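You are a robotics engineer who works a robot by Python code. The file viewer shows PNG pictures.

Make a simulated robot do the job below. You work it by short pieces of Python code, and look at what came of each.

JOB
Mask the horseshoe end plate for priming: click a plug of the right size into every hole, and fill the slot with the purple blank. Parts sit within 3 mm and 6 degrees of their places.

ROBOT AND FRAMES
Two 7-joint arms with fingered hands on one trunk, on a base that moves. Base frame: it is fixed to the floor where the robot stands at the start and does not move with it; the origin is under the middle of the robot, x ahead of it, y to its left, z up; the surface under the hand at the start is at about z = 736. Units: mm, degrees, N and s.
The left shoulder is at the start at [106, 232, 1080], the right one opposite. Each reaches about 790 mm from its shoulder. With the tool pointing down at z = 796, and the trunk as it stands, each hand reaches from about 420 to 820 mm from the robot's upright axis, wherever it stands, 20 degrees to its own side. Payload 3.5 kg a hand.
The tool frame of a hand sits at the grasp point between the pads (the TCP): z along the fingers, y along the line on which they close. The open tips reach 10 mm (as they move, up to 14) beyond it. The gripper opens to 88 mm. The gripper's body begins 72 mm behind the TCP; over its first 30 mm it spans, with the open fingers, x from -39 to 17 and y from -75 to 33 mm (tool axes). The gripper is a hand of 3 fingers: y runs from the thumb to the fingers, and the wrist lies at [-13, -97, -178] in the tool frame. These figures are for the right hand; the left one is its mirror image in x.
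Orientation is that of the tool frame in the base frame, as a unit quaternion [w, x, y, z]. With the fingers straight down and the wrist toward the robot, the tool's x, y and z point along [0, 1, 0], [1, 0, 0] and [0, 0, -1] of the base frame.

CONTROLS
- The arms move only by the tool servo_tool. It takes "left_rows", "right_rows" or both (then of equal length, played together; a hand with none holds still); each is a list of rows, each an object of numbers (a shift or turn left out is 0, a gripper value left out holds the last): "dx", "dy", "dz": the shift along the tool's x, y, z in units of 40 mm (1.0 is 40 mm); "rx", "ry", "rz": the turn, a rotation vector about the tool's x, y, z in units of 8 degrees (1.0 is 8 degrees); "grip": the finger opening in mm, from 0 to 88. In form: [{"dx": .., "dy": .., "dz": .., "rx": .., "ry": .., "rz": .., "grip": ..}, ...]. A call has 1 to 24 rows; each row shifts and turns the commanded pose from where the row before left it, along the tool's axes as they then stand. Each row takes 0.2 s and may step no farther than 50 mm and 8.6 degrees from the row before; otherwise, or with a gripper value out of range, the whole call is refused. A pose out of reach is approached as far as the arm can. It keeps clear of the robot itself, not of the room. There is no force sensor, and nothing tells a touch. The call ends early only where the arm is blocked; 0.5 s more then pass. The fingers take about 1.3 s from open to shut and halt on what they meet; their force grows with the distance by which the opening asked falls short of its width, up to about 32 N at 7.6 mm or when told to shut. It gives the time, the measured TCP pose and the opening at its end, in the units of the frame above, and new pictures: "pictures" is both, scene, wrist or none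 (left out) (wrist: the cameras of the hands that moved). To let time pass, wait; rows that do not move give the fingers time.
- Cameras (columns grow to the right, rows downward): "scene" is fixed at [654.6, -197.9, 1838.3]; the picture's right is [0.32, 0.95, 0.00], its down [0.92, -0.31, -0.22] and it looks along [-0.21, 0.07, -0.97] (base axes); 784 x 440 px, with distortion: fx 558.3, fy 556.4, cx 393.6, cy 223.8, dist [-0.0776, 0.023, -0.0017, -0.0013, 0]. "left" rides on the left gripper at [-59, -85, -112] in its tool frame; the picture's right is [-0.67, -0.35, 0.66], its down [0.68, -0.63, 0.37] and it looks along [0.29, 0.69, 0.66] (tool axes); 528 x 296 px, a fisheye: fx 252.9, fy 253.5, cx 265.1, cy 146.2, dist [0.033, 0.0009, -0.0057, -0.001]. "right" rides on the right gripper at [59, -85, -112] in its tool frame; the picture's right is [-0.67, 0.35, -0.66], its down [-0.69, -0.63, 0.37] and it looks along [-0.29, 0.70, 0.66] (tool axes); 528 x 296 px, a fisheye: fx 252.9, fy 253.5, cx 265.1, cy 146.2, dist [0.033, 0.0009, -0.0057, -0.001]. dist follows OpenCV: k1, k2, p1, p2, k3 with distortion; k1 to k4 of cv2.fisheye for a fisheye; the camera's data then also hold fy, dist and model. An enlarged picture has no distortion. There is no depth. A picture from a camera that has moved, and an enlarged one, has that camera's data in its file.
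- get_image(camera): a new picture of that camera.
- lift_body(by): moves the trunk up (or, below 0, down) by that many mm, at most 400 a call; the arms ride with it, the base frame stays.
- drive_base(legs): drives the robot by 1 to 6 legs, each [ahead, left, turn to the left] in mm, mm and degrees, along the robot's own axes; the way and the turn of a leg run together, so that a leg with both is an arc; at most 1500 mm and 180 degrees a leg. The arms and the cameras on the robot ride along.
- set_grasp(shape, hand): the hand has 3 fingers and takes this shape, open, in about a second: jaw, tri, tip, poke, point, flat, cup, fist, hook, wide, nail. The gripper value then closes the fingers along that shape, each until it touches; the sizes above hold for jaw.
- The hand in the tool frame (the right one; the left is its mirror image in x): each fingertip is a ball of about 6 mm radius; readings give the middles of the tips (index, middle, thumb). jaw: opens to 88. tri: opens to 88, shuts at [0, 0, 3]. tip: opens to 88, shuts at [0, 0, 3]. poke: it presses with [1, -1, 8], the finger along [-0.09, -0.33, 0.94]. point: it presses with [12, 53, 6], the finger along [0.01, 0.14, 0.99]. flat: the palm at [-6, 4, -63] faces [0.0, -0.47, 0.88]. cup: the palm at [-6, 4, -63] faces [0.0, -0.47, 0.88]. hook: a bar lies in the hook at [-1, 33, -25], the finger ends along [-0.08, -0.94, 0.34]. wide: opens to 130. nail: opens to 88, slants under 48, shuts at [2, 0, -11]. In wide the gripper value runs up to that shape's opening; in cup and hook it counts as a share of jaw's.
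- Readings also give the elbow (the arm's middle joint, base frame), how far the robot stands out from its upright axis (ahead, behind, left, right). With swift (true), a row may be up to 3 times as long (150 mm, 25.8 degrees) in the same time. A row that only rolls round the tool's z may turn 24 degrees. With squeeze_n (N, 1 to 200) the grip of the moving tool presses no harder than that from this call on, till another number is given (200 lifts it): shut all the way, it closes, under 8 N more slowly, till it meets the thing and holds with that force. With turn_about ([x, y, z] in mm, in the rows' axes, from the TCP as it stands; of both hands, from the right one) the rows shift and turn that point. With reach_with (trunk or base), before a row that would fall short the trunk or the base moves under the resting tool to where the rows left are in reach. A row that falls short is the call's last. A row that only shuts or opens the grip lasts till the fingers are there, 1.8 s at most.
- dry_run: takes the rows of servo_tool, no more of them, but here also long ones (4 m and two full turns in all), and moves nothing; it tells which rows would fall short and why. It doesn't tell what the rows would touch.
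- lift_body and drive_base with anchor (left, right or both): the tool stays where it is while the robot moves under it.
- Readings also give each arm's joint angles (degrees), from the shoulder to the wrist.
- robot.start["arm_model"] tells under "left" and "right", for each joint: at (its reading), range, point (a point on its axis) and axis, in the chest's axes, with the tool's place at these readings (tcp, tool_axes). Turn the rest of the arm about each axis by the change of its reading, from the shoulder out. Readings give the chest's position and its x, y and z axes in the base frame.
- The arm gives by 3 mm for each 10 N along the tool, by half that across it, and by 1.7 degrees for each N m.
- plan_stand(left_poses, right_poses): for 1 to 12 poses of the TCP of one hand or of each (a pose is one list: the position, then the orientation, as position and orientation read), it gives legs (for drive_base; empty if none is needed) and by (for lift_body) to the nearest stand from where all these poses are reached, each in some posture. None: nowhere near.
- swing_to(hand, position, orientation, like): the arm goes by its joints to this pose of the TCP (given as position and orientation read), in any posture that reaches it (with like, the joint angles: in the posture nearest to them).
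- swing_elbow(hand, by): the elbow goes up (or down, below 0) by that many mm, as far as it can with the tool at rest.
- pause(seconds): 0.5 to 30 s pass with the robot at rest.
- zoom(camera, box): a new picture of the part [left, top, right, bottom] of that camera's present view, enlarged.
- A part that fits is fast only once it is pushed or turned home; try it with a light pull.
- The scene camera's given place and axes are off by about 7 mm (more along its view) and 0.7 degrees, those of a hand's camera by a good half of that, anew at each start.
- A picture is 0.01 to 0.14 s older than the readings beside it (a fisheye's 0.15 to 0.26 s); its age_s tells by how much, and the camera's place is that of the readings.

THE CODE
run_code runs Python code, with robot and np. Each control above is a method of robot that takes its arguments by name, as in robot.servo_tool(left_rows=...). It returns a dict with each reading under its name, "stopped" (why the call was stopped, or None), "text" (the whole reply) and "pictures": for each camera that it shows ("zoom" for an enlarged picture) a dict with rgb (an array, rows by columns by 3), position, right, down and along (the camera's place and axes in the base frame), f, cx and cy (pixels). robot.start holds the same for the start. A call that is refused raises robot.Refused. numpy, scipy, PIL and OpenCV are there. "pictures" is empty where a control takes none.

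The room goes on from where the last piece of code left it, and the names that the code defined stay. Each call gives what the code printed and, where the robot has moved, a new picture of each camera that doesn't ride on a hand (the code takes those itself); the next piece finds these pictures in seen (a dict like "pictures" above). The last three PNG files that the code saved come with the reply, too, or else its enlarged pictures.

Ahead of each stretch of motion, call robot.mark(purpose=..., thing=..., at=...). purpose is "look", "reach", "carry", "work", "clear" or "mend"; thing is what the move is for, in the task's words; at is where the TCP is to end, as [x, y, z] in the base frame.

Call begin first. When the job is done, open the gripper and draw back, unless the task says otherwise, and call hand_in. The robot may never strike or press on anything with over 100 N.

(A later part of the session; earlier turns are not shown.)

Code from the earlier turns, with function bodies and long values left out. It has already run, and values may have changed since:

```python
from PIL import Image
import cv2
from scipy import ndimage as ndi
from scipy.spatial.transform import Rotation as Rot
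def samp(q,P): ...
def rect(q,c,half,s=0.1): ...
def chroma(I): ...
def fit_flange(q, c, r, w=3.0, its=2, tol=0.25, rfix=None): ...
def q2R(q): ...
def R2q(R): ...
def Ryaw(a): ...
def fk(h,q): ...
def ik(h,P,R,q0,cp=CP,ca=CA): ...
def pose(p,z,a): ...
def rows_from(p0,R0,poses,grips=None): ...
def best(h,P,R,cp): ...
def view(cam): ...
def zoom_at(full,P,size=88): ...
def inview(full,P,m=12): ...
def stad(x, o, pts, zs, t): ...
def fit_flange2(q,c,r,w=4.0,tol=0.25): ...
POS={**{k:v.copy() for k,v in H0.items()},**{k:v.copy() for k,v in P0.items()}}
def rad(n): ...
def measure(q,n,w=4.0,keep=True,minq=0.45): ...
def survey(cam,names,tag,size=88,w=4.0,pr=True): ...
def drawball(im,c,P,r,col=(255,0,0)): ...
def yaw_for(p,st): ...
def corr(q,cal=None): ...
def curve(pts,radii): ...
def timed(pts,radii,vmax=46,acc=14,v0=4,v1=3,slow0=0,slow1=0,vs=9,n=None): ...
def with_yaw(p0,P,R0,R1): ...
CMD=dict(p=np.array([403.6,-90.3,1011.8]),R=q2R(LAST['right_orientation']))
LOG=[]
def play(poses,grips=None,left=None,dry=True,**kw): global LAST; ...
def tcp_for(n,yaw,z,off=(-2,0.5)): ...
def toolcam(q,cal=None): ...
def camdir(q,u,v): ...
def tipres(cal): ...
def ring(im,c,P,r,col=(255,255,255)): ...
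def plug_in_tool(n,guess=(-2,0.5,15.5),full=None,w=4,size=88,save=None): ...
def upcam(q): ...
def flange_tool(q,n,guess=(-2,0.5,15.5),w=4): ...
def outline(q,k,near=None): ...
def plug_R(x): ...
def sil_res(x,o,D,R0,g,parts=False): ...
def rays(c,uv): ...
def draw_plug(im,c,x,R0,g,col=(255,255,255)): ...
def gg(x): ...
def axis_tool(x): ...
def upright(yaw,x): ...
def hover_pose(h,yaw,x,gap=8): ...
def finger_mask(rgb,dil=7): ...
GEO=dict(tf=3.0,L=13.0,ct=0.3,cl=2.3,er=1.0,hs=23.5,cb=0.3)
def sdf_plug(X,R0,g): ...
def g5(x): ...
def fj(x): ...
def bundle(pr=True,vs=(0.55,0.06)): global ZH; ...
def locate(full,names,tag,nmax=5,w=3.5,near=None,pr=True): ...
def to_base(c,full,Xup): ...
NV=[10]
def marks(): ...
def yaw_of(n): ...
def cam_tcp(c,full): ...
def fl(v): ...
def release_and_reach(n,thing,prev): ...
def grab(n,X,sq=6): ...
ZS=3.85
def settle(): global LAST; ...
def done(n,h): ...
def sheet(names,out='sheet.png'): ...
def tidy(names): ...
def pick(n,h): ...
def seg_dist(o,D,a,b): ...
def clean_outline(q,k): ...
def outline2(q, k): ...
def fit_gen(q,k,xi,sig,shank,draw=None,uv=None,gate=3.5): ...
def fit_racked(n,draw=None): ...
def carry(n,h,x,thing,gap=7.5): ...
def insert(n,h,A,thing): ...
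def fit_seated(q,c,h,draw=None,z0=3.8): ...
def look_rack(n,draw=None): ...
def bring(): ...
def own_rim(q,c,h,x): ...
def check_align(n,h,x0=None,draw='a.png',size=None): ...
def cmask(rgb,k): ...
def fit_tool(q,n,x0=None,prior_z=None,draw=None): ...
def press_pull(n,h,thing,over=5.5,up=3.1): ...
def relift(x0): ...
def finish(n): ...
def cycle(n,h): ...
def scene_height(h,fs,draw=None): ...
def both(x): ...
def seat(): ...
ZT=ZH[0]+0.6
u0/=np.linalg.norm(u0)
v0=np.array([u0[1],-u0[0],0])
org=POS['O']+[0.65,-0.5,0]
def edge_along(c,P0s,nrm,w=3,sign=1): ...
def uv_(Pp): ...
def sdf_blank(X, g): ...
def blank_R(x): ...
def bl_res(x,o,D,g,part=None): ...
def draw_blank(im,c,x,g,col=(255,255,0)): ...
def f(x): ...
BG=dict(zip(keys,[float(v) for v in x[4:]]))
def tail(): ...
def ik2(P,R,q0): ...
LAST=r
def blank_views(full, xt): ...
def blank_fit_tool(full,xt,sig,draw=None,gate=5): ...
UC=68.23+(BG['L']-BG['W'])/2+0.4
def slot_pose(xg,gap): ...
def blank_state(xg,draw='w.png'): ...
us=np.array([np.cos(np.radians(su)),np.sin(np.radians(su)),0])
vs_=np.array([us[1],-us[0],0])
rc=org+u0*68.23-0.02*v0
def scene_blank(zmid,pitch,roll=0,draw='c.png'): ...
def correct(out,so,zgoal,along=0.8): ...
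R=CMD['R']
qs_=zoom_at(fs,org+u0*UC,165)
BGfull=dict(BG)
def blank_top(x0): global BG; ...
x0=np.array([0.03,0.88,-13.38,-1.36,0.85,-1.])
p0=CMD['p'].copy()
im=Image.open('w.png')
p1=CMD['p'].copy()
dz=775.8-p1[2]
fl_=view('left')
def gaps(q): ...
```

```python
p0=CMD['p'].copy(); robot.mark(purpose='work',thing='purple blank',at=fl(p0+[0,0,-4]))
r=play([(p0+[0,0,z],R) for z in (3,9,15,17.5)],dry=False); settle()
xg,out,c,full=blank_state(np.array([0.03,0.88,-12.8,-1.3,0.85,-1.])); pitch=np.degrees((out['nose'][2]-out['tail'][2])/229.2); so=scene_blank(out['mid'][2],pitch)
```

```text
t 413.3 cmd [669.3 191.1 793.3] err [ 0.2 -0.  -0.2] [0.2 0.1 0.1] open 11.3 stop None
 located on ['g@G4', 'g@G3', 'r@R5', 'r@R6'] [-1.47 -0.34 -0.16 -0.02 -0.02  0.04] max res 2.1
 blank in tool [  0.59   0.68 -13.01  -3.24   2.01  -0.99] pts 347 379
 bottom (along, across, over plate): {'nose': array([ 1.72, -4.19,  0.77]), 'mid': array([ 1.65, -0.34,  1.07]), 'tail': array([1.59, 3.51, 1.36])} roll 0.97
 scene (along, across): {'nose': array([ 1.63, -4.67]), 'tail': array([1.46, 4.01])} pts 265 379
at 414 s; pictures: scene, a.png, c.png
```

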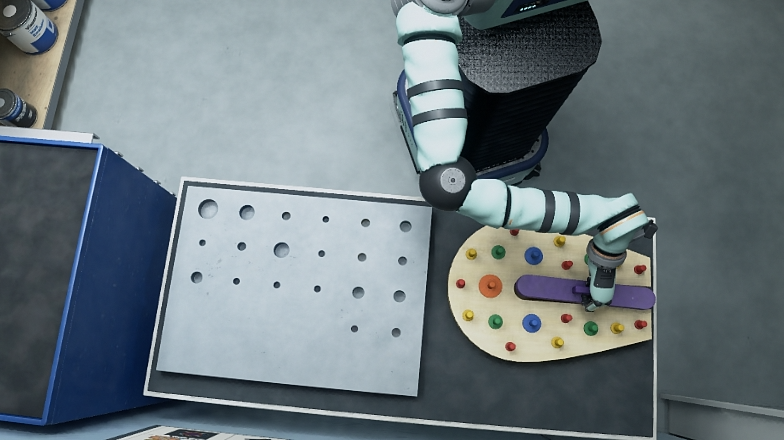

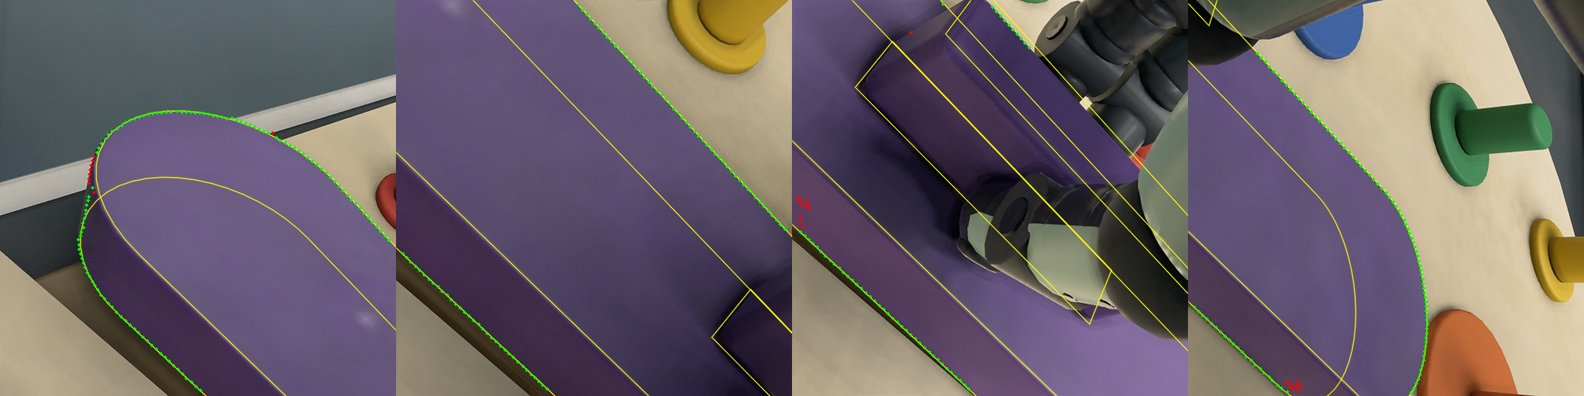

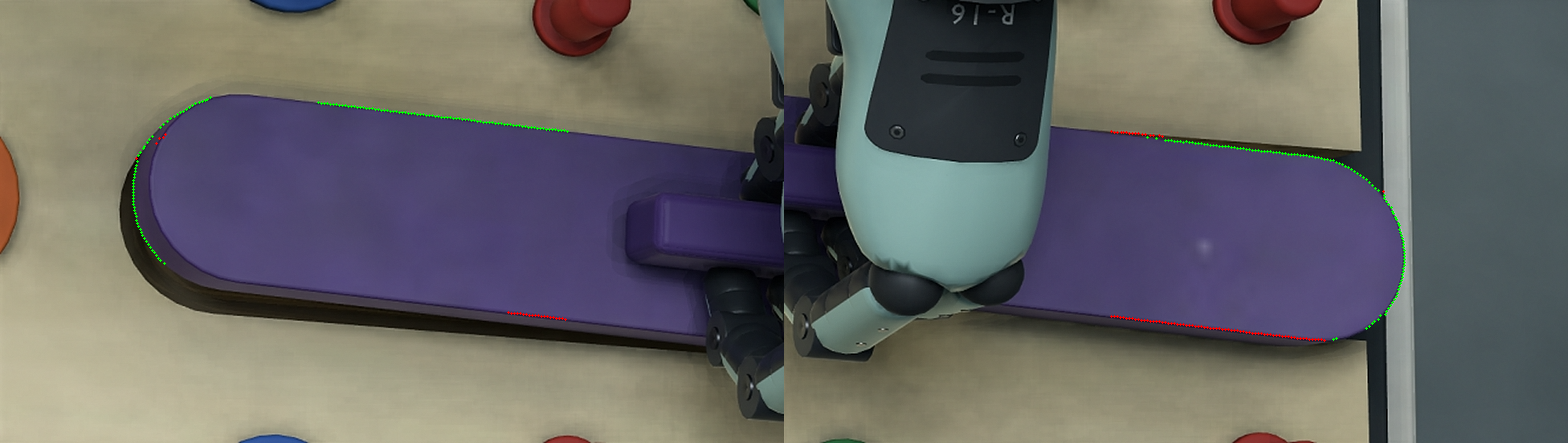

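```python
pg,Rg=correct(out,so,1.8,along=0.6); p0=CMD['p'].copy(); R0_=CMD['R']; rv=Rot.from_matrix(R0_.T@Rg).as_rotvec(); d=pg-p0; print(d,np.degrees(rv))
r=play([(p0+d*[a,a,b],R0_@Rot.from_rotvec(rv*a).as_matrix()) for a,b in ((.3,1),(.75,1),(1,1))],dry=False); settle()
xg,out,c,full=blank_state(xg); pitch=np.degrees((out['nose'][2]-out['tail'][2])/229.2); so=scene_blank(out['mid'][2],pitch)
an=0.5*(out['nose'][1]+so['nose'][1]); at=0.5*(out['tail'][1]+so['tail'][1]); print(an,at)
assert max(abs(an),abs(at))<1.6
pg,Rg=correct(out,so,1.2,along=0.6); p0=CMD['p'].copy(); R=Rg
r=play([(pg-[0,0,z],R) for z in (0,2.5,6,8)],dry=False); settle()
print(np.array(LAST['right_position'])-CMD['p'])
fl_=view('left'); Image.fromarray(zoom_at(fl_,org+u0*300,50)['rgb']).save('e.png')
fs=view('scene'); qs_=zoom_at(fs,org+u0*UC,165); Image.fromarray(cv2.resize(qs_['rgb'],None,fx=2,fy=2)).save('b.png')
```

```text
[-0.1 -1.1  0.7] [-0.  -0.1 -2.1]
t 414.7 cmd [669.2 190.  794. ] err [-0.1  1.3  1.5] [0.2 0.2 0. ] open 10.1 stop None
 located on ['g@G4', 'g@G3', 'r@R6', 'r@R5'] [-1.39 -1.03 -0.78 -0.   -0.05  0.08] max res 2.0
 blank in tool [  0.3    0.53 -13.48  -3.55   1.45  -0.35] pts 350 376
 bottom (along, across, over plate): {'nose': array([-0.08, -0.21,  3.15]), 'mid': array([-0.1 ,  0.65,  1.74]), 'tail': array([-0.11,  1.5 ,  0.33])} roll 0.45
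 scene (along, across): {'nose': array([-0.02, -0.48]), 'tail': array([-0.05,  1.35])} pts 325 539
-0.3438825471701569 1.42802941962
t 416.3 cmd [669.  190.8 785.5] err [-0.6 -1.1  1.6] [-0.3 -0.1 -0.1] open 10.2 stop None
[-0.6 -1.2  1.8]
at 417 s; pictures: scene, c.png, e.png, b.png
```

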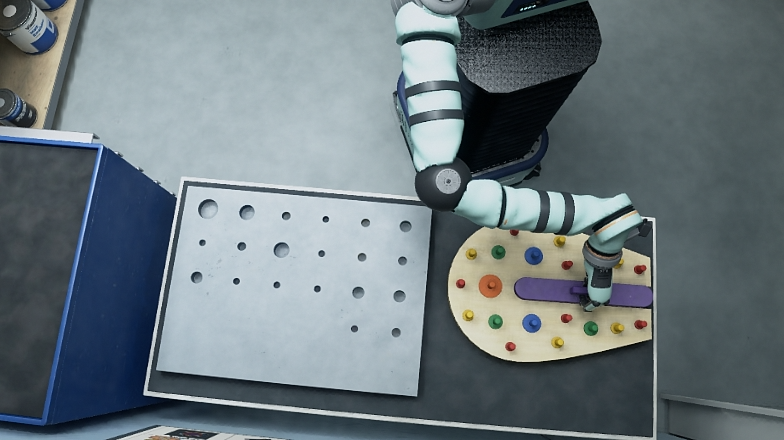

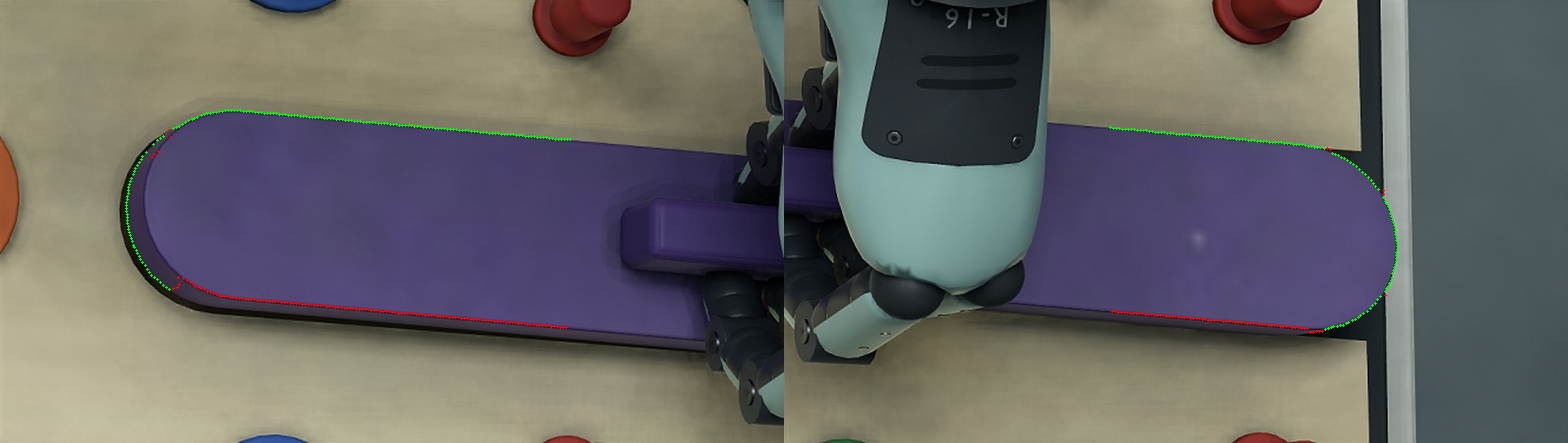

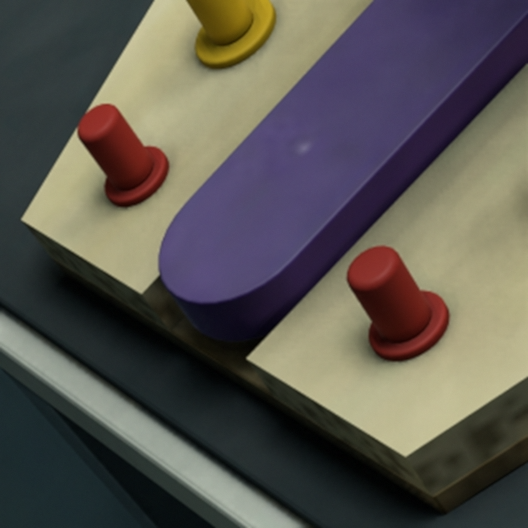

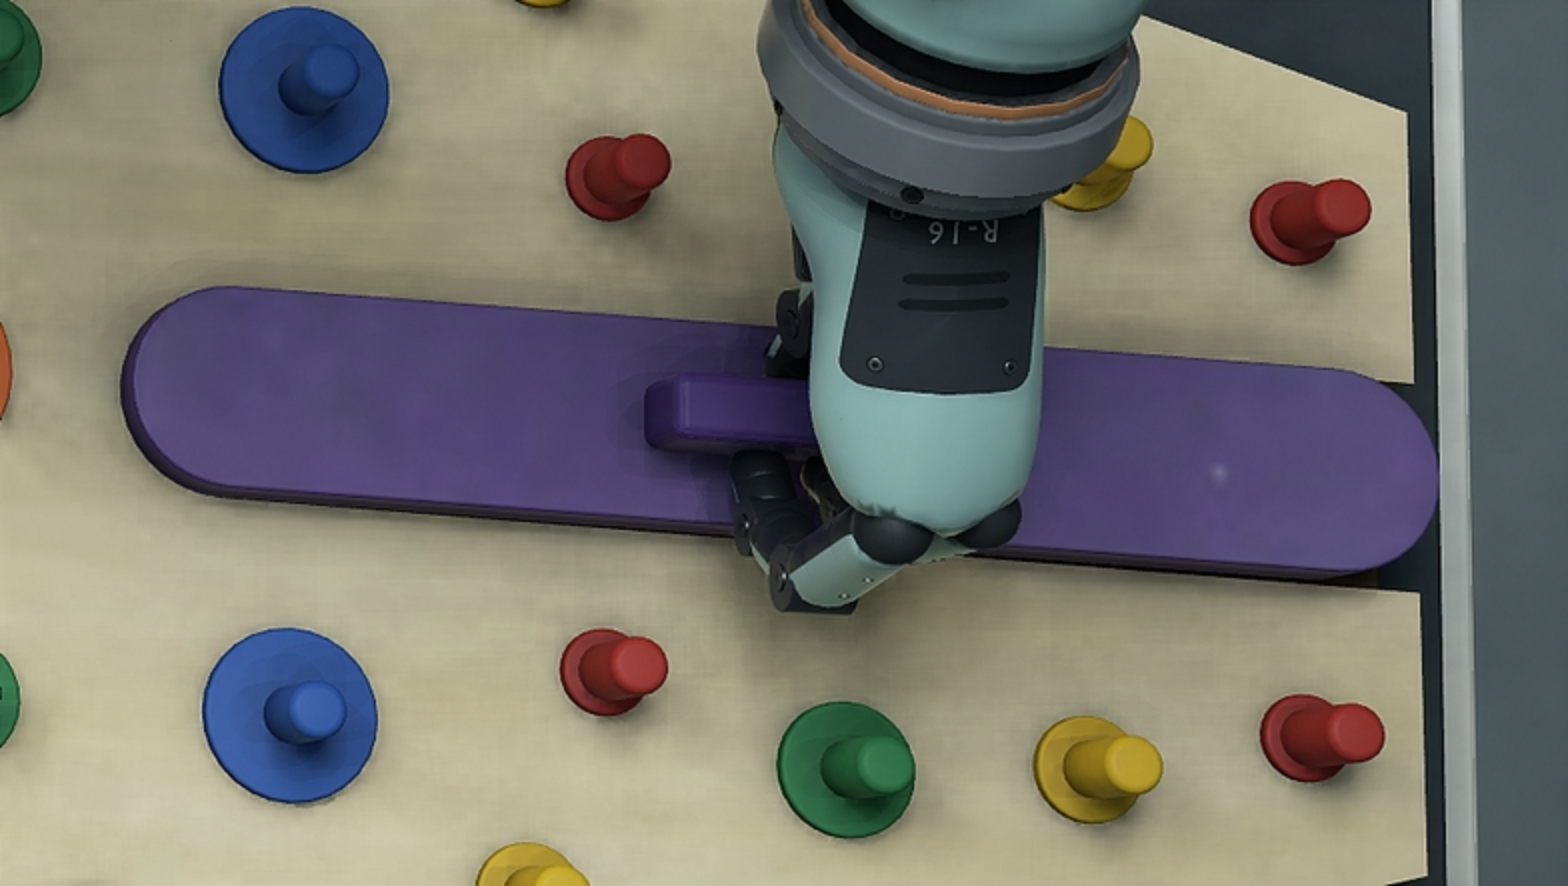

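```python
import inspect
np.set_printoptions(precision=2,suppress=True)
p0=CMD['p'].copy(); Rn=CMD['R'].copy()
robot.mark(purpose='work',thing='purple blank',at=[float(p0[0]),float(p0[1]),773.0])
zs=[782.5,779.5,776.5,773.5,771,768.5,766.0,766.0]
r=play([(np.array([p0[0],p0[1],z_]),Rn) for z_ in zs])
print(r['text'][:900] if isinstance(r,dict) else r)
```

```text
t 418.6 cmd [668.97 190.84 766.  ] err [-0.27 -0.04  7.5 ] [-0.16 -0.31  0.01] open 11.0 stop None
t: 418.6
left_position: [495.8, 573.0, 1056.2]
left_orientation: [0.0, 0.844, 0.537, -0.001]
left_opening: 87.6
left_shape: jaw
left_fingertips: [[-5.2, 49.0, 2.1], [8.9, 50.6, 2.1], [-0.1, -49.7, 1.1]]
left_joint angles: [50.2, 79.4, 8.0, 119.3, 130.2, -117.6, 61.1]
left_elbow: [259.7, 778.1, 1047.5]
right_position: [668.7, 190.8, 773.5]
right_orientation: [0.014, 0.815, 0.579, 0.004]
right_opening: 11.0
right_shape: jaw
right_fingertips: [[6.2, 8.2, 3.4], [-8.7, 8.7, 1.6], [-0.1, -13.2, 1.4]]
right_joint angles: [82.7, 33.9, -71.9, 83.5, 67.0, -99.2, 120.6]
right_elbow: [426.6, -33.8, 991.8]
right joints allow a turn about the tool's z of: [50.0, -130.0]
trunk travel left (down, up): [-150.0, 305.0]
robot x, y, heading: [34.0, 272.1, -0.2]
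stands out: [669.0, 238.0, 591.0, 361.0]
chest position: [84.1, 267.8, 1067.5]
chest axes: [[0.9699, -0.0023, -0.2434], [0.0021, 1.0, -0.0012], [0.2
at 419 s; pictures: scene
```

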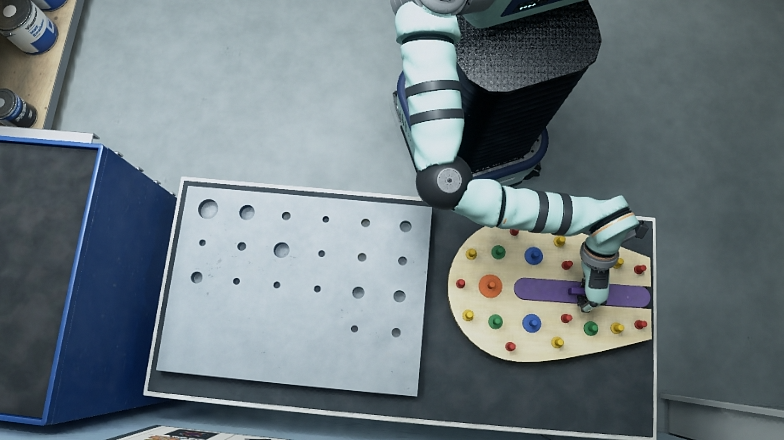

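```python
settle()
z_=robot.zoom(camera='scene',box=[500,250,670,345])
Image.fromarray(z_['pictures']['zoom']['rgb']).save('a.png')
fr=robot.get_image(camera='right')['pictures']['right']
Image.fromarray(fr['rgb']).resize((1056,592),Image.LANCZOS).save('b.png')
fL=robot.get_image(camera='left')['pictures']['left']
Image.fromarray(fL['rgb']).resize((1056,592),Image.LANCZOS).save('c.png')
```

```text
at 419 s; pictures: scene, a.png, b.png, c.png
```

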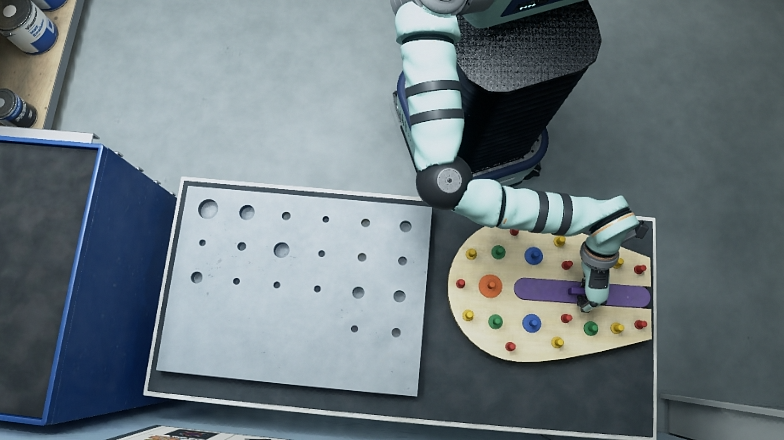

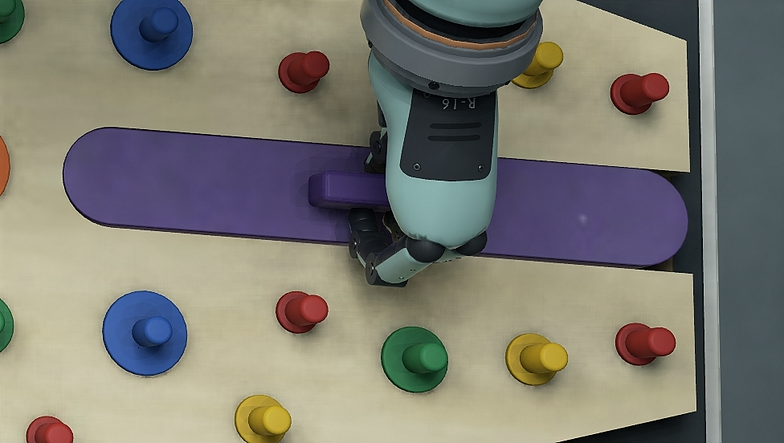

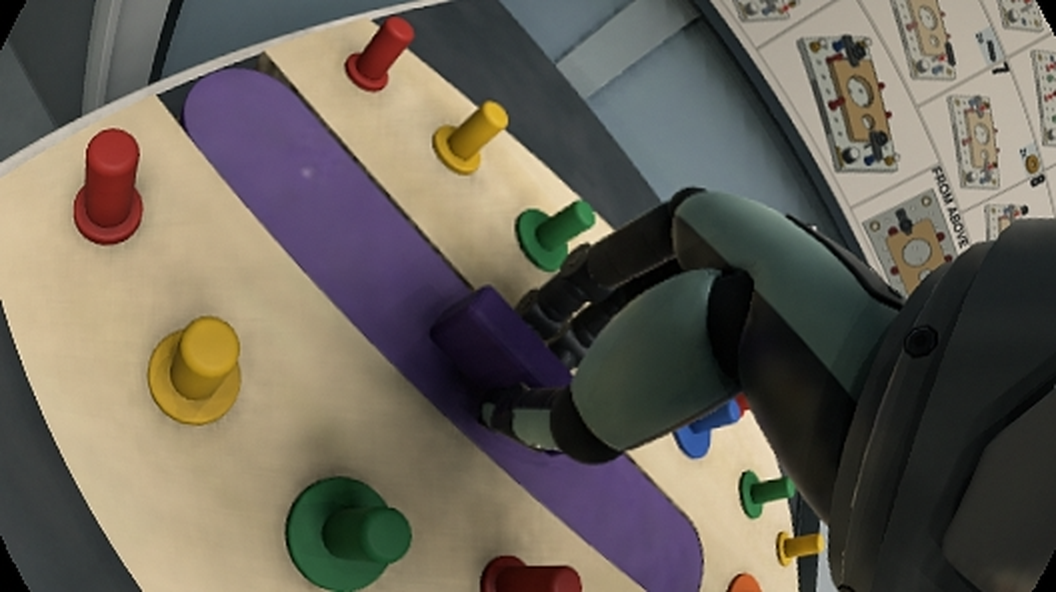

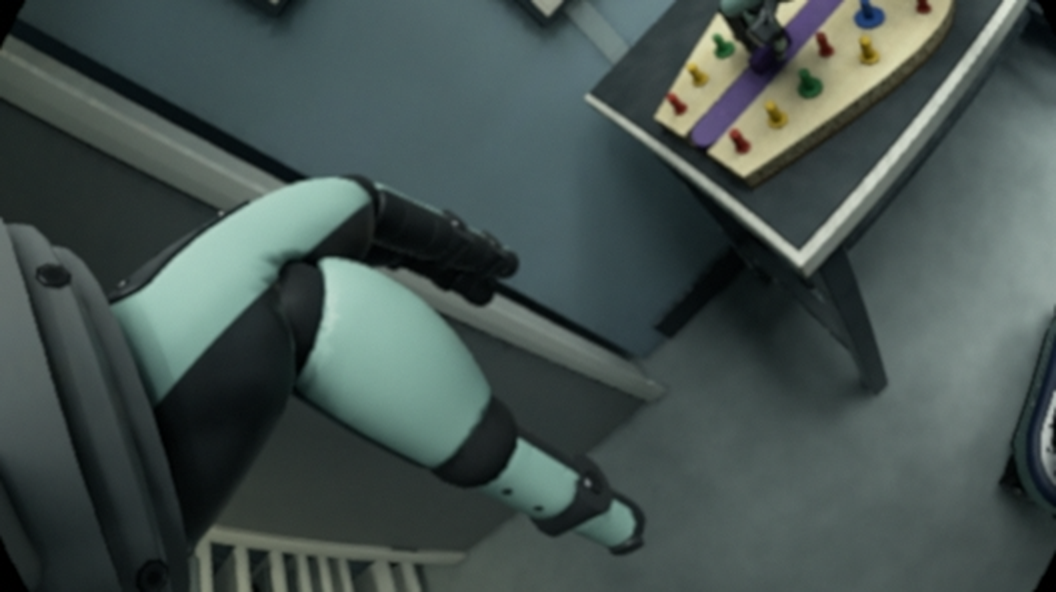

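```python
xa=blank_top([0.3,0.5,-13.4,-3.5,1,-0.5])
print(xa)
p0=CMD['p'].copy(); Rn=CMD['R'].copy()
robot.mark(purpose='work',thing='purple blank',at=[float(p0[0]),float(p0[1]),775.0])
r=play([(np.array([p0[0],p0[1],z_]),Rn) for z_ in [770,773.5,776.0,776.0]])
settle()
xb_=blank_top([0.3,0.5,-13.4,-3.5,1,-0.5])
print(xb_)
```

```text
blank in tool [  0.06   1.38 -10.85  -3.71   2.37  -0.27] pts 371 398
 top (along, across, over plate): {'nose': array([-0.33, -1.04,  0.84]), 'mid': array([-0.34, -0.81,  0.44]), 'tail': array([-0.34, -0.57,  0.03])} tcp z 772.29 -cmd [0.69 0.55 6.29]
(array([  0.06,   1.38, -10.85,  -3.71,   2.37,  -0.27]), {'nose': array([-0.33, -1.04,  0.84]), 'mid': array([-0.34, -0.81,  0.44]), 'tail': array([-0.34, -0.57,  0.03])}, array([669.67, 191.39, 772.29]))
t 420.1 cmd [668.97 190.84 776.  ] err [ 0.33 -0.24  1.1 ] [-0.29 -0.12 -0.15] open 10.5 stop None
 blank in tool [ -0.13   3.13 -11.27  -3.84  -0.53  -0.04] pts 384 439
 top (along, across, over plate): {'nose': array([-0.78, -3.05,  5.53]), 'mid': array([-0.79, -2.5 ,  4.36]), 'tail': array([-0.8 , -1.95,  3.19])} tcp z 776.67 -cmd [0.71 0.41 0.67]
(array([ -0.13,   3.13, -11.27,  -3.84,  -0.53,  -0.04]), {'nose': array([-0.78, -3.05,  5.53]), 'mid': array([-0.79, -2.5 ,  4.36]), 'tail': array([-0.8 , -1.95,  3.19])}, array([669.68, 191.25, 776.67]))
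at 421 s; pictures: scene
```

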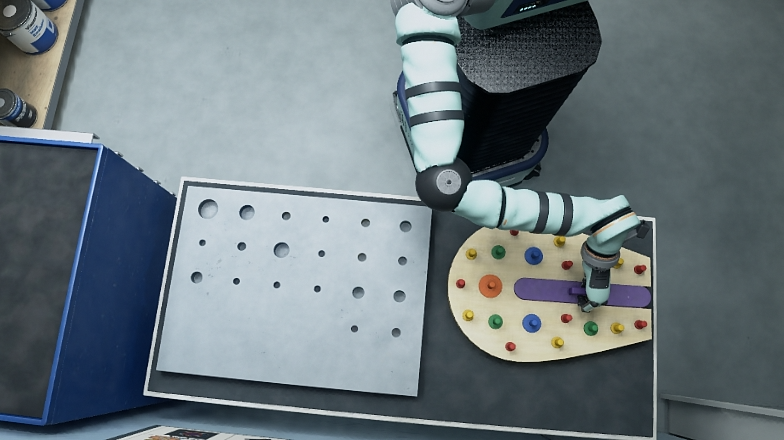

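```python
z_=robot.zoom(camera='left',box=[310,35,398,105])
Image.fromarray(z_['pictures']['zoom']['rgb']).save('a.png')
z2_=robot.zoom(camera='right',box=[65,10,165,85])
Image.fromarray(z2_['pictures']['zoom']['rgb']).save('b.png')
z3_=robot.zoom(camera='scene',box=[600,265,680,330])
Image.fromarray(z3_['pictures']['zoom']['rgb']).save('c.png')
print(ZT,org,u0,v0,UC, BG, ZS if 'ZS' in globals() else None, GEO)
```

```text
760.9690244412009 [598.99  22.77 760.97] [0.39 0.92 0.  ] [ 0.92 -0.39  0.  ] 183.23739129200877 {'L': 271.2647825840175, 'W': 42.05, 'T': 17.8, 'hl': 59.7, 'hw': 12.2, 'hh': 24.0} 3.85 {'tf': 3.3, 'L': 13.0, 'ct': -0.8, 'cl': 2.2, 'er': 1.0, 'hs': 23.0, 'cb': 0.3}
at 421 s; pictures: a.png, b.png, c.png
```

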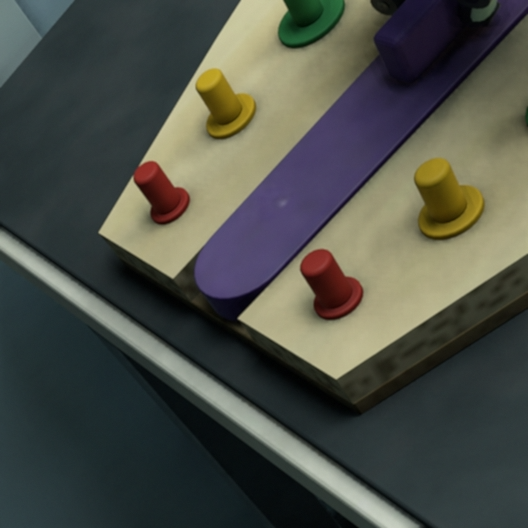

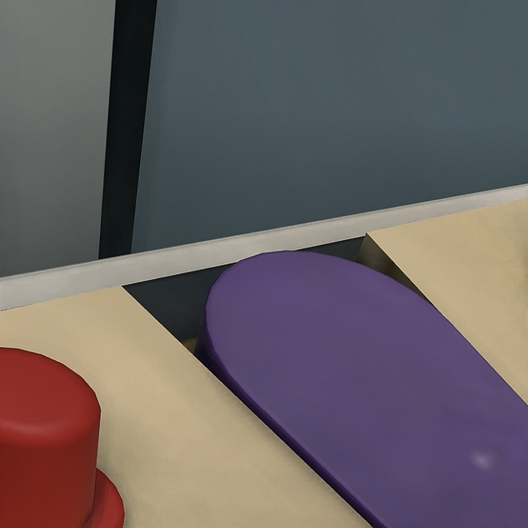

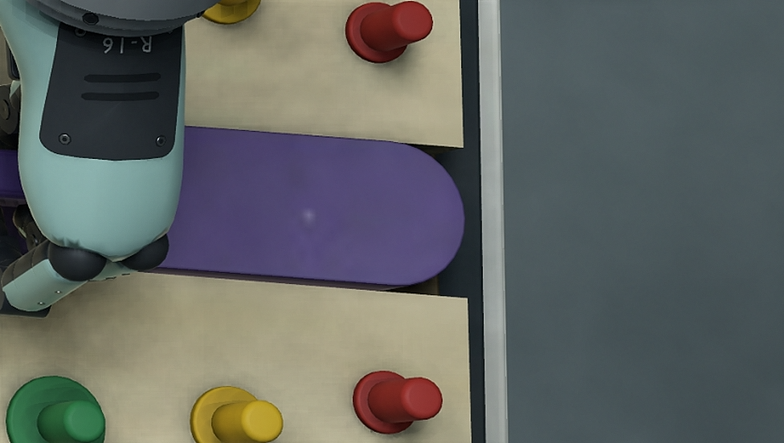

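```python
p0=CMD['p'].copy(); Rn=CMD['R'].copy()
robot.mark(purpose='work',thing='purple blank',at=[float(p0[0]),float(p0[1]),772.0])
r=play([(np.array([p0[0],p0[1],z_]),Rn) for z_ in [773,770,766.5,763,760,760]])
print(r['right_position'],r['right_fingertips'])
z_=robot.zoom(camera='scene',box=[500,250,670,345])
Image.fromarray(z_['pictures']['zoom']['rgb']).save('a.png')
z_=robot.zoom(camera='left',box=[310,35,398,105])
Image.fromarray(z_['pictures']['zoom']['rgb']).save('b.png')
xc_=blank_top([0.3,0.5,-12,-3.5,1,-0.5])
```

```text
t 422.2 cmd [668.97 190.84 760.  ] err [-0.27 -0.24 12.1 ] [-0.   -0.33  0.01] open 12.2 stop None
[668.7, 190.6, 772.1] [[4.5, 9.5, 2.9], [-8.6, 7.1, 1.9], [-1.8, -12.2, 1.2]]
 blank in tool [ -0.47   0.89 -10.71  -3.69   2.14  -0.25] pts 380 411
 top (along, across, over plate): {'nose': array([-0.11, -0.51,  0.08]), 'mid': array([-0.11, -0.5 , -0.03]), 'tail': array([-0.11, -0.49, -0.14])} tcp z 771.67 -cmd [ 0.77  1.27 11.67]
at 422 s; pictures: scene, a.png, b.png
```

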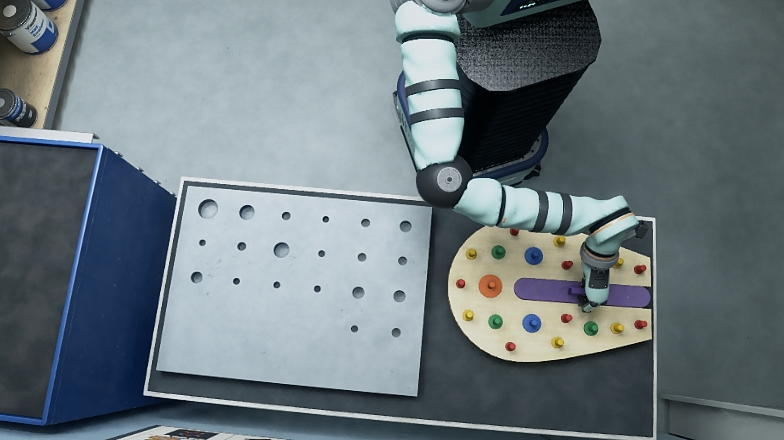

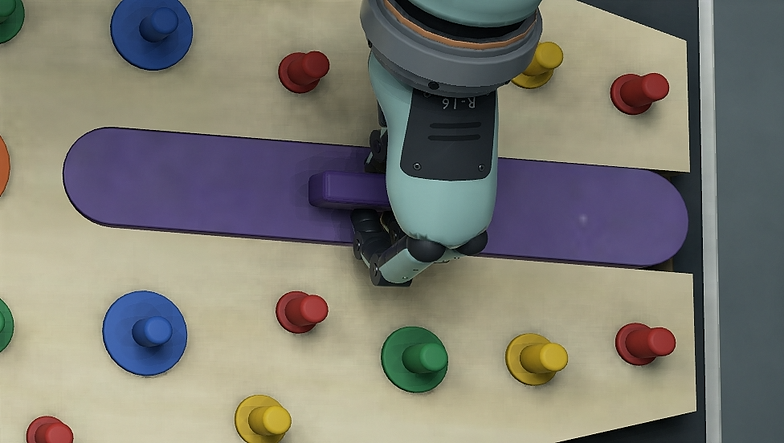

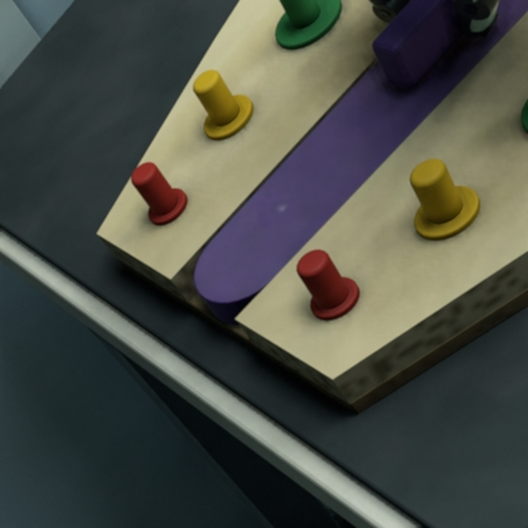

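```python
print(type(LOG),len(LOG))
print(LOG[-1] if not isinstance(LOG[-1],dict) else list(LOG[-1].keys()))
import dis
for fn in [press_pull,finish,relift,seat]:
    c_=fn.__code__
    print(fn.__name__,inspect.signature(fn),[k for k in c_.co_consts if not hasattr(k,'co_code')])
```

```text
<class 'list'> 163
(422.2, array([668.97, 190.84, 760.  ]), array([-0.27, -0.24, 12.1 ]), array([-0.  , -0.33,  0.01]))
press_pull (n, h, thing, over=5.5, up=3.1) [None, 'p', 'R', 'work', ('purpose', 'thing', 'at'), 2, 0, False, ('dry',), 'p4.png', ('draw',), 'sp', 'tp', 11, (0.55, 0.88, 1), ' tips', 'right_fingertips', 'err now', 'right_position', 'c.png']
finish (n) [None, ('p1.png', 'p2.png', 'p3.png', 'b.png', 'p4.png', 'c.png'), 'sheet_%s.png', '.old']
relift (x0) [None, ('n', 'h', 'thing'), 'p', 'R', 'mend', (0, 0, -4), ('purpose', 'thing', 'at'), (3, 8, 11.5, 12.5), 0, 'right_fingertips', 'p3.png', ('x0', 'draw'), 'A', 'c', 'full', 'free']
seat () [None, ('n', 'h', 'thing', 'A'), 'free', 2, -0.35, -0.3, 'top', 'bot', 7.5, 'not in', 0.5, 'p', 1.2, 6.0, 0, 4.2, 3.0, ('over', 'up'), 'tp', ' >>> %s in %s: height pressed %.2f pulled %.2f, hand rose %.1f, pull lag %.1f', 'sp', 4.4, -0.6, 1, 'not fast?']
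at 422 s; pictures: none, as the robot has not moved
```

```python
for L in LOG[20:]:
    if L[1][2]<800:
        print(L[0], 'cmd',np.round(L[1],1),'errz %.1f'%L[2][2],'meas %.1f'%(L[1][2]+L[2][2]))
```

```text
59.4 cmd [ 401.3 -342.1  774.3] errz 0.7 meas 775.0
64.3 cmd [691.4  77.2 798.2] errz 0.3 meas 798.5
66.3 cmd [691.3  75.3 779.7] errz -0.3 meas 779.4
68.0 cmd [691.3  75.3 782.2] errz -3.7 meas 778.5
69.8 cmd [691.3  75.3 782.2] errz -0.1 meas 782.1
75.6 cmd [ 401.3 -516.4  797.9] errz 0.6 meas 798.5
78.4 cmd [ 398.2 -516.2  773.7] errz 1.4 meas 775.1
83.4 cmd [664.9   8.4 798.8] errz -1.7 meas 797.1
85.3 cmd [664.4   8.5 780.6] errz 0.1 meas 780.7
87.0 cmd [664.4   8.5 783.1] errz -2.3 meas 780.8
89.0 cmd [664.4   8.5 783.1] errz 0.3 meas 783.4
92.0 cmd [ 527.5 -223.3  797.9] errz 2.3 meas 800.2
95.2 cmd [ 527.4 -223.3  773. ] errz 2.4 meas 775.4
98.4 cmd [541.4  63.7 798.6] errz -0.5 meas 798.1
100.1 cmd [540.3  63.2 777.9] errz 1.8 meas 779.7
102.1 cmd [540.3  63.2 780.4] errz -1.8 meas 778.6
104.1 cmd [540.3  63.2 780.4] errz -0.5 meas 779.9
106.3 cmd [ 559.  -148.5  797.8] errz 1.3 meas 799.1
109.2 cmd [ 559.8 -150.   771.9] errz 0.8 meas 772.7
113.3 cmd [738.4 181.  798.5] errz -1.5 meas 797.0
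115.4 cmd [736.6 182.7 778.2] errz 2.0 meas 780.2
117.3 cmd [736.6 182.7 780.7] errz -2.1 meas 778.6
119.3 cmd [736.6 182.7 780.7] errz -0.3 meas 780.4
122.7 cmd [429.8 -93.4 797.4] errz 1.5 meas 798.9
126.2 cmd [430.4 -92.3 773.4] errz 0.5 meas 773.9
130.4 cmd [609.3 233.1 798.9] errz -0.2 meas 798.7
132.1 cmd [609.7 233.8 777.8] errz 1.1 meas 778.9
134.0 cmd [609.7 233.8 780.3] errz -1.8 meas 778.5
135.8 cmd [609.7 233.8 780.3] errz 0.3 meas 780.6
139.8 cmd [ 623.7 -176.9  797.5] errz -0.8 meas 796.7
143.1 cmd [ 624.8 -178.2  773.6] errz -1.5 meas 772.1
146.8 cmd [737.4 107.7 796.2] errz 1.0 meas 797.2
148.8 cmd [737.3 108.6 775.5] errz 0.3 meas 775.8
150.7 cmd [737.3 108.6 778. ] errz -1.8 meas 776.2
152.6 cmd [737.3 108.6 778. ] errz 1.0 meas 779.0
156.0 cmd [ 496.  -121.8  797.7] errz 0.4 meas 798.1
159.2 cmd [ 496.1 -121.5  774. ] errz -0.4 meas 773.6
163.5 cmd [753.  230.3 799. ] errz 0.3 meas 799.3
165.5 cmd [753.7 229.7 778.1] errz 1.7 meas 779.8
167.4 cmd [753.7 229.7 780.6] errz -0.8 meas 779.8
169.4 cmd [753.7 229.7 780.6] errz 0.3 meas 780.9
173.5 cmd [ 464.3 -195.3  797.9] errz -1.0 meas 796.9
176.6 cmd [ 463.6 -195.7  775.4] errz -0.6 meas 774.8
180.7 cmd [634.7 278.4 799.1] errz 2.1 meas 801.2
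182.6 cmd [633.7 277.6 777.9] errz 1.3 meas 779.2
184.3 cmd [633.7 277.6 780.4] errz -0.7 meas 779.7
186.2 cmd [633.7 277.6 780.4] errz 1.0 meas 781.4
189.8 cmd [ 399.6 -167.5  798.4] errz 0.1 meas 798.5
192.9 cmd [ 399.6 -166.4  774.7] errz -0.7 meas 774.0
197.1 cmd [556.8 186.2 797.5] errz -1.5 meas 796.0
199.1 cmd [554.7 186.6 778.3] errz 1.2 meas 779.5
201.0 cmd [554.7 186.6 780.8] errz -1.2 meas 779.6
202.9 cmd [554.7 186.6 780.8] errz -0.5 meas 780.3
207.2 cmd [ 335.8 -314.2  798.5] errz -0.0 meas 798.5
210.3 cmd [ 336.5 -314.9  774.7] errz 1.5 meas 776.2
213.9 cmd [527.4  10.3 799.4] errz -0.6 meas 798.8
216.1 cmd [526.3  12.6 778.8] errz 1.3 meas 780.1
218.0 cmd [526.3  12.6 781.3] errz 0.9 meas 782.2
219.5 cmd [526.3  12.6 793.8] errz 1.2 meas 795.0
221.3 cmd [526.6  13.8 777.5] errz 1.9 meas 779.4
222.5 cmd [526.6  13.8 769.5] errz 5.4 meas 774.9
223.9 cmd [526.6  13.8 778.5] errz -0.9 meas 777.6
224.9 cmd [526.6  13.8 780.1] errz -2.0 meas 778.1
226.8 cmd [526.6  13.8 780.1] errz 0.6 meas 780.7
230.2 cmd [ 368.4 -416.   798.7] errz -0.9 meas 797.8
233.0 cmd [ 368.  -414.7  775.2] errz 0.2 meas 775.4
237.3 cmd [636.3 -36.7 799.1] errz 0.1 meas 799.2
239.3 cmd [636.8 -34.8 778.8] errz -0.2 meas 778.6
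241.2 cmd [636.8 -34.8 781.1] errz -3.1 meas 778.0
242.8 cmd [636.8 -34.8 793.6] errz 0.1 meas 793.7
244.8 cmd [637.3 -33.5 775.9] errz 1.9 meas 777.8
245.8 cmd [637.3 -33.5 770.4] errz 6.4 meas 776.8
247.4 cmd [637.3 -33.5 778.5] errz -1.1 meas 777.4
249.2 cmd [637.3 -33.5 778.5] errz 0.7 meas 779.2
252.0 cmd [ 367.4 -240.7  799.9] errz 0.4 meas 800.3
255.1 cmd [ 367.7 -240.   776.6] errz -0.4 meas 776.2
261.6 cmd [607.8 182.2 779.4] errz 1.3 meas 780.7
262.7 cmd [607.8 182.2 773.9] errz 2.7 meas 776.6
263.9 cmd [607.8 182.2 779.5] errz -1.6 meas 777.9
265.8 cmd [607.8 182.2 779.5] errz 0.5 meas 780.0
272.7 cmd [ 591.8 -249.6  774. ] errz 1.1 meas 775.1
277.5 cmd [761.  275.5 799.2] errz -1.0 meas 798.2
279.4 cmd [759.3 275.9 778.7] errz 0.0 meas 778.7
280.5 cmd [759.3 275.9 773.2] errz 3.4 meas 776.6
281.9 cmd [759.3 275.9 779.5] errz -1.4 meas 778.1
283.8 cmd [759.3 275.9 779.5] errz -0.6 meas 778.9
288.6 cmd [ 431.3 -268.   799.7] errz 2.0 meas 801.7
291.8 cmd [ 433.  -268.   773.4] errz 0.3 meas 773.7
297.0 cmd [660.4 318.1 798.7] errz 2.0 meas 800.7
298.9 cmd [660.3 317.9 777. ] errz 1.1 meas 778.1
300.1 cmd [660.3 317.9 770.5] errz 3.6 meas 774.1
301.2 cmd [660.3 317.9 777.6] errz -0.7 meas 776.9
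303.1 cmd [660.3 317.9 777.6] errz -0.4 meas 777.2
308.0 cmd [ 496.1 -296.1  799.2] errz -0.3 meas 798.9
311.1 cmd [ 495.9 -296.3  775.5] errz 1.3 meas 776.8
315.5 cmd [702.4 140.8 799.6] errz 0.6 meas 800.2
317.2 cmd [701.2 139.9 778.8] errz 1.3 meas 780.1
318.5 cmd [701.2 139.9 772.4] errz 3.4 meas 775.8
320.0 cmd [701.2 139.9 778.9] errz -1.0 meas 777.9
321.8 cmd [701.2 139.9 778.9] errz 1.5 meas 780.4
326.3 cmd [ 464.1 -369.6  799.4] errz 2.2 meas 801.6
329.2 cmd [ 463.2 -369.7  773.9] errz 1.3 meas 775.2
334.1 cmd [718.1  19.7 798.8] errz -0.3 meas 798.5
336.2 cmd [716.   21.5 778.5] errz 3.2 meas 781.7
337.3 cmd [716.   21.5 773. ] errz 4.7 meas 777.7
338.6 cmd [716.   21.5 780.5] errz -1.1 meas 779.4
340.4 cmd [716.   21.5 780.5] errz 0.8 meas 781.3
344.9 cmd [ 431.9 -442.8  799.1] errz -0.1 meas 799.0
348.0 cmd [ 433.7 -442.2  776.6] errz 0.6 meas 777.2
354.5 cmd [510.2 109.6 798.8] errz 0.8 meas 799.6
356.7 cmd [508.1 110.  777.9] errz 1.0 meas 778.9
358.0 cmd [508.1 110.  772.4] errz 4.3 meas 776.7
359.5 cmd [508.1 110.  779. ] errz 1.9 meas 780.9
361.2 cmd [508.1 110.  791.5] errz 1.4 meas 792.9
363.1 cmd [508.3 111.7 775. ] errz 2.2 meas 777.2
364.2 cmd [508.3 111.7 769. ] errz 5.8 meas 774.8
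365.3 cmd [508.3 111.7 776.3] errz -0.1 meas 776.2
367.3 cmd [508.3 111.7 776.3] errz 1.8 meas 778.1
372.0 cmd [ 335.9 -488.3  799.6] errz -0.2 meas 799.4
375.6 cmd [ 337.3 -487.4  774.4] errz -0.2 meas 774.2
380.3 cmd [575.  -28.4 798.7] errz 2.3 meas 801.0
382.3 cmd [576.7 -26.4 776.9] errz 2.5 meas 779.4
383.5 cmd [576.7 -26.4 770.9] errz 4.9 meas 775.8
384.8 cmd [576.7 -26.4 776.8] errz 1.1 meas 777.9
386.6 cmd [576.7 -26.4 776.8] errz 1.3 meas 778.1
397.3 cmd [ 636.6 -320.4  789.1] errz -1.3 meas 787.8
406.0 cmd [669.1 191.2 794.7] errz -0.0 meas 794.7
407.5 cmd [669.3 191.1 785.7] errz 0.8 meas 786.5
409.2 cmd [669.3 191.1 773.4] errz 0.1 meas 773.5
410.2 cmd [669.3 191.1 767.4] errz 5.1 meas 772.5
411.8 cmd [669.3 191.1 775.8] errz -0.1 meas 775.7
413.3 cmd [669.3 191.1 793.3] errz -0.2 meas 793.1
414.7 cmd [669.2 190.  794. ] errz 1.5 meas 795.5
416.3 cmd [669.  190.8 785.5] errz 1.6 meas 787.1
418.6 cmd [669.  190.8 766. ] errz 7.5 meas 773.5
420.1 cmd [669.  190.8 776. ] errz 1.1 meas 777.1
422.2 cmd [669.  190.8 760. ] errz 12.1 meas 772.1
at 422 s; pictures: none, as the robot has not moved
```

```python
imP_L=robot.zoom(camera='left',box=[310,35,398,105])['pictures']['zoom']['rgb']
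imP_R=robot.zoom(camera='right',box=[65,10,165,85])['pictures']['zoom']['rgb']
p0=CMD['p'].copy(); Rn=CMD['R'].copy()
robot.mark(purpose='work',thing='purple blank',at=[float(p0[0]),float(p0[1]),773.0])
r=play([(np.array([p0[0],p0[1],z_]),Rn) for z_ in [765,770,772.5,773.8,773.8]])
settle()
xd_=blank_top([0.3,0.5,-11,-3.5,1,-0.5])
imQ_L=robot.zoom(camera='left',box=[310,35,398,105])['pictures']['zoom']['rgb']
imQ_R=robot.zoom(camera='right',box=[65,10,165,85])['pictures']['zoom']['rgb']
Image.fromarray(np.hstack([imP_L,imQ_L])).save('a.png')
Image.fromarray(np.hstack([imP_R,imQ_R])).save('b.png')
```

```text
t 423.5 cmd [668.97 190.84 773.8 ] err [ 0.03  0.86 -1.  ] [-0.3  -0.12  0.01] open 11.6 stop None
 blank in tool [ -0.54   0.95 -11.37  -3.48   0.64  -0.75] pts 385 435
 top (along, across, over plate): {'nose': array([-0.78, -0.43,  0.5 ]), 'mid': array([-0.78, -0.74,  0.93]), 'tail': array([-0.78, -1.06,  1.36])} tcp z 773.28 -cmd [ 0.39  0.82 -0.52]
at 424 s; pictures: scene, a.png, b.png
```

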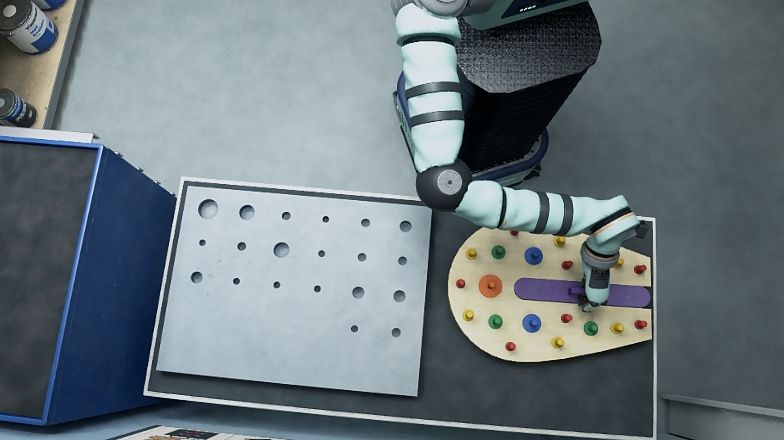

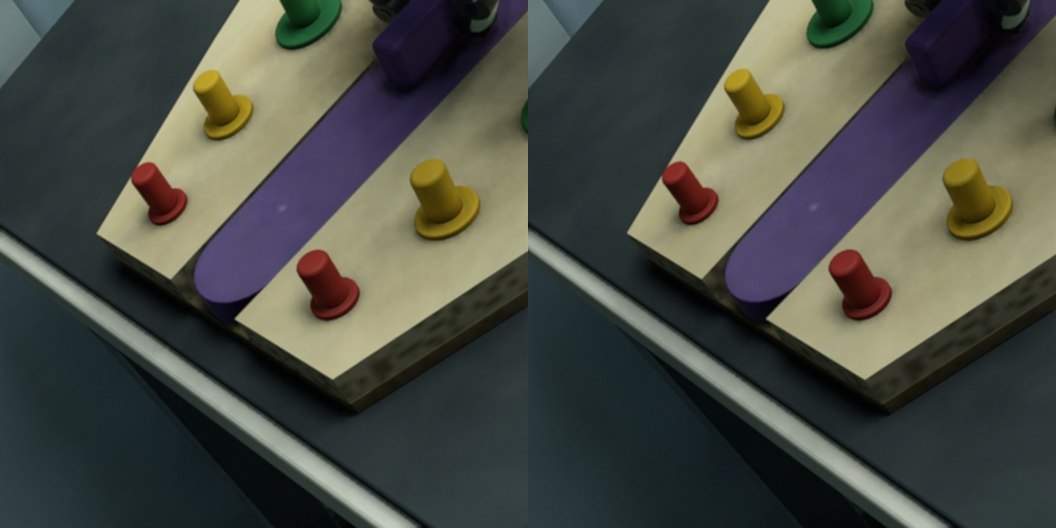

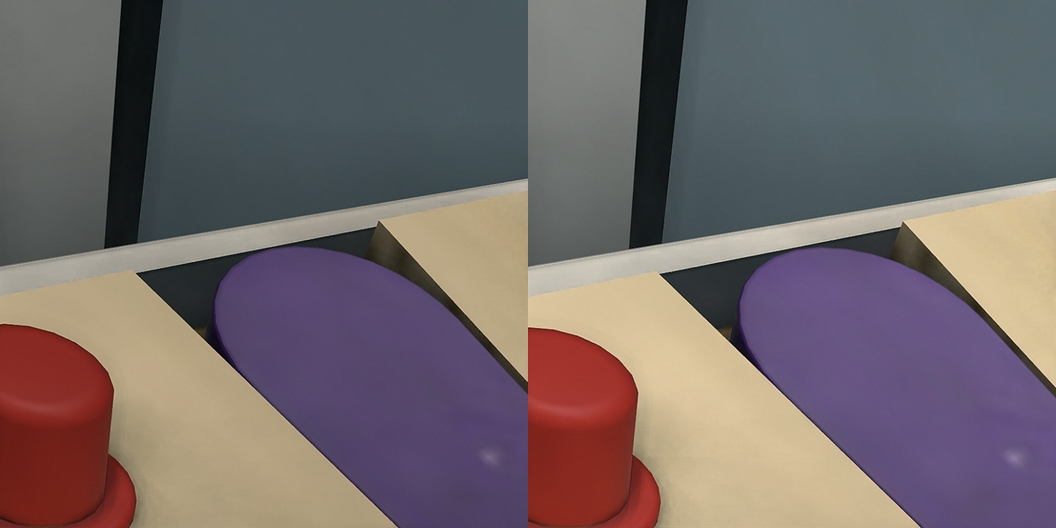

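```python
def shift(a,b,box):
    x0_,y0_,x1_,y1_=box
    A_=cv2.GaussianBlur(cv2.cvtColor(a,cv2.COLOR_RGB2GRAY).astype(np.float32),(0,0),1.5)
    B_=cv2.GaussianBlur(cv2.cvtColor(b,cv2.COLOR_RGB2GRAY).astype(np.float32),(0,0),1.5)
    T_=A_[y0_:y1_,x0_:x1_]
    W_=np.array([[1,0,x0_],[0,1,y0_]],np.float32)
    cc,W_=cv2.findTransformECC(T_,B_,W_,cv2.MOTION_TRANSLATION,(cv2.TERM_CRITERIA_EPS|cv2.TERM_CRITERIA_COUNT,200,1e-6),None,1)
    return np.array([W_[0,2]-x0_,W_[1,2]-y0_]),cc
def cmpR(a,b):
    print('R dot',shift(a,b,(470,440,512,478)),'tail',shift(a,b,(222,243,330,285)),'plate L',shift(a,b,(90,255,170,310)),'plate R',shift(a,b,(365,210,420,250)))
def cmpL(a,b):
    print('L dot',shift(a,b,(270,196,294,220)),'handle',shift(a,b,(376,40,420,95)),'red',shift(a,b,(290,245,365,325)),'red2',shift(a,b,(125,155,195,230)))
cmpR(imP_R,imQ_R); cmpL(imP_L,imQ_L)
```

```text
R dot (array([-3.47,  0.83], dtype=float32), 0.9977768679274768) tail (array([-2.42,  0.29], dtype=float32), 0.9989075088787588) plate L (array([-4.37,  0.77], dtype=float32), 0.9998229155289345) plate R (array([-4.25,  0.53], dtype=float32), 0.9997028002756858)
L dot (array([ 3.63, -1.31], dtype=float32), 0.9950862509125032) handle (array([ 4.51, -1.81], dtype=float32), 0.9930978332533015) red (array([ 3.99, -0.16], dtype=float32), 0.9995806798105987) red2 (array([ 2.77, -0.7 ], dtype=float32), 0.9996776935902002)
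at 424 s; pictures: none, as the robot has not moved
```

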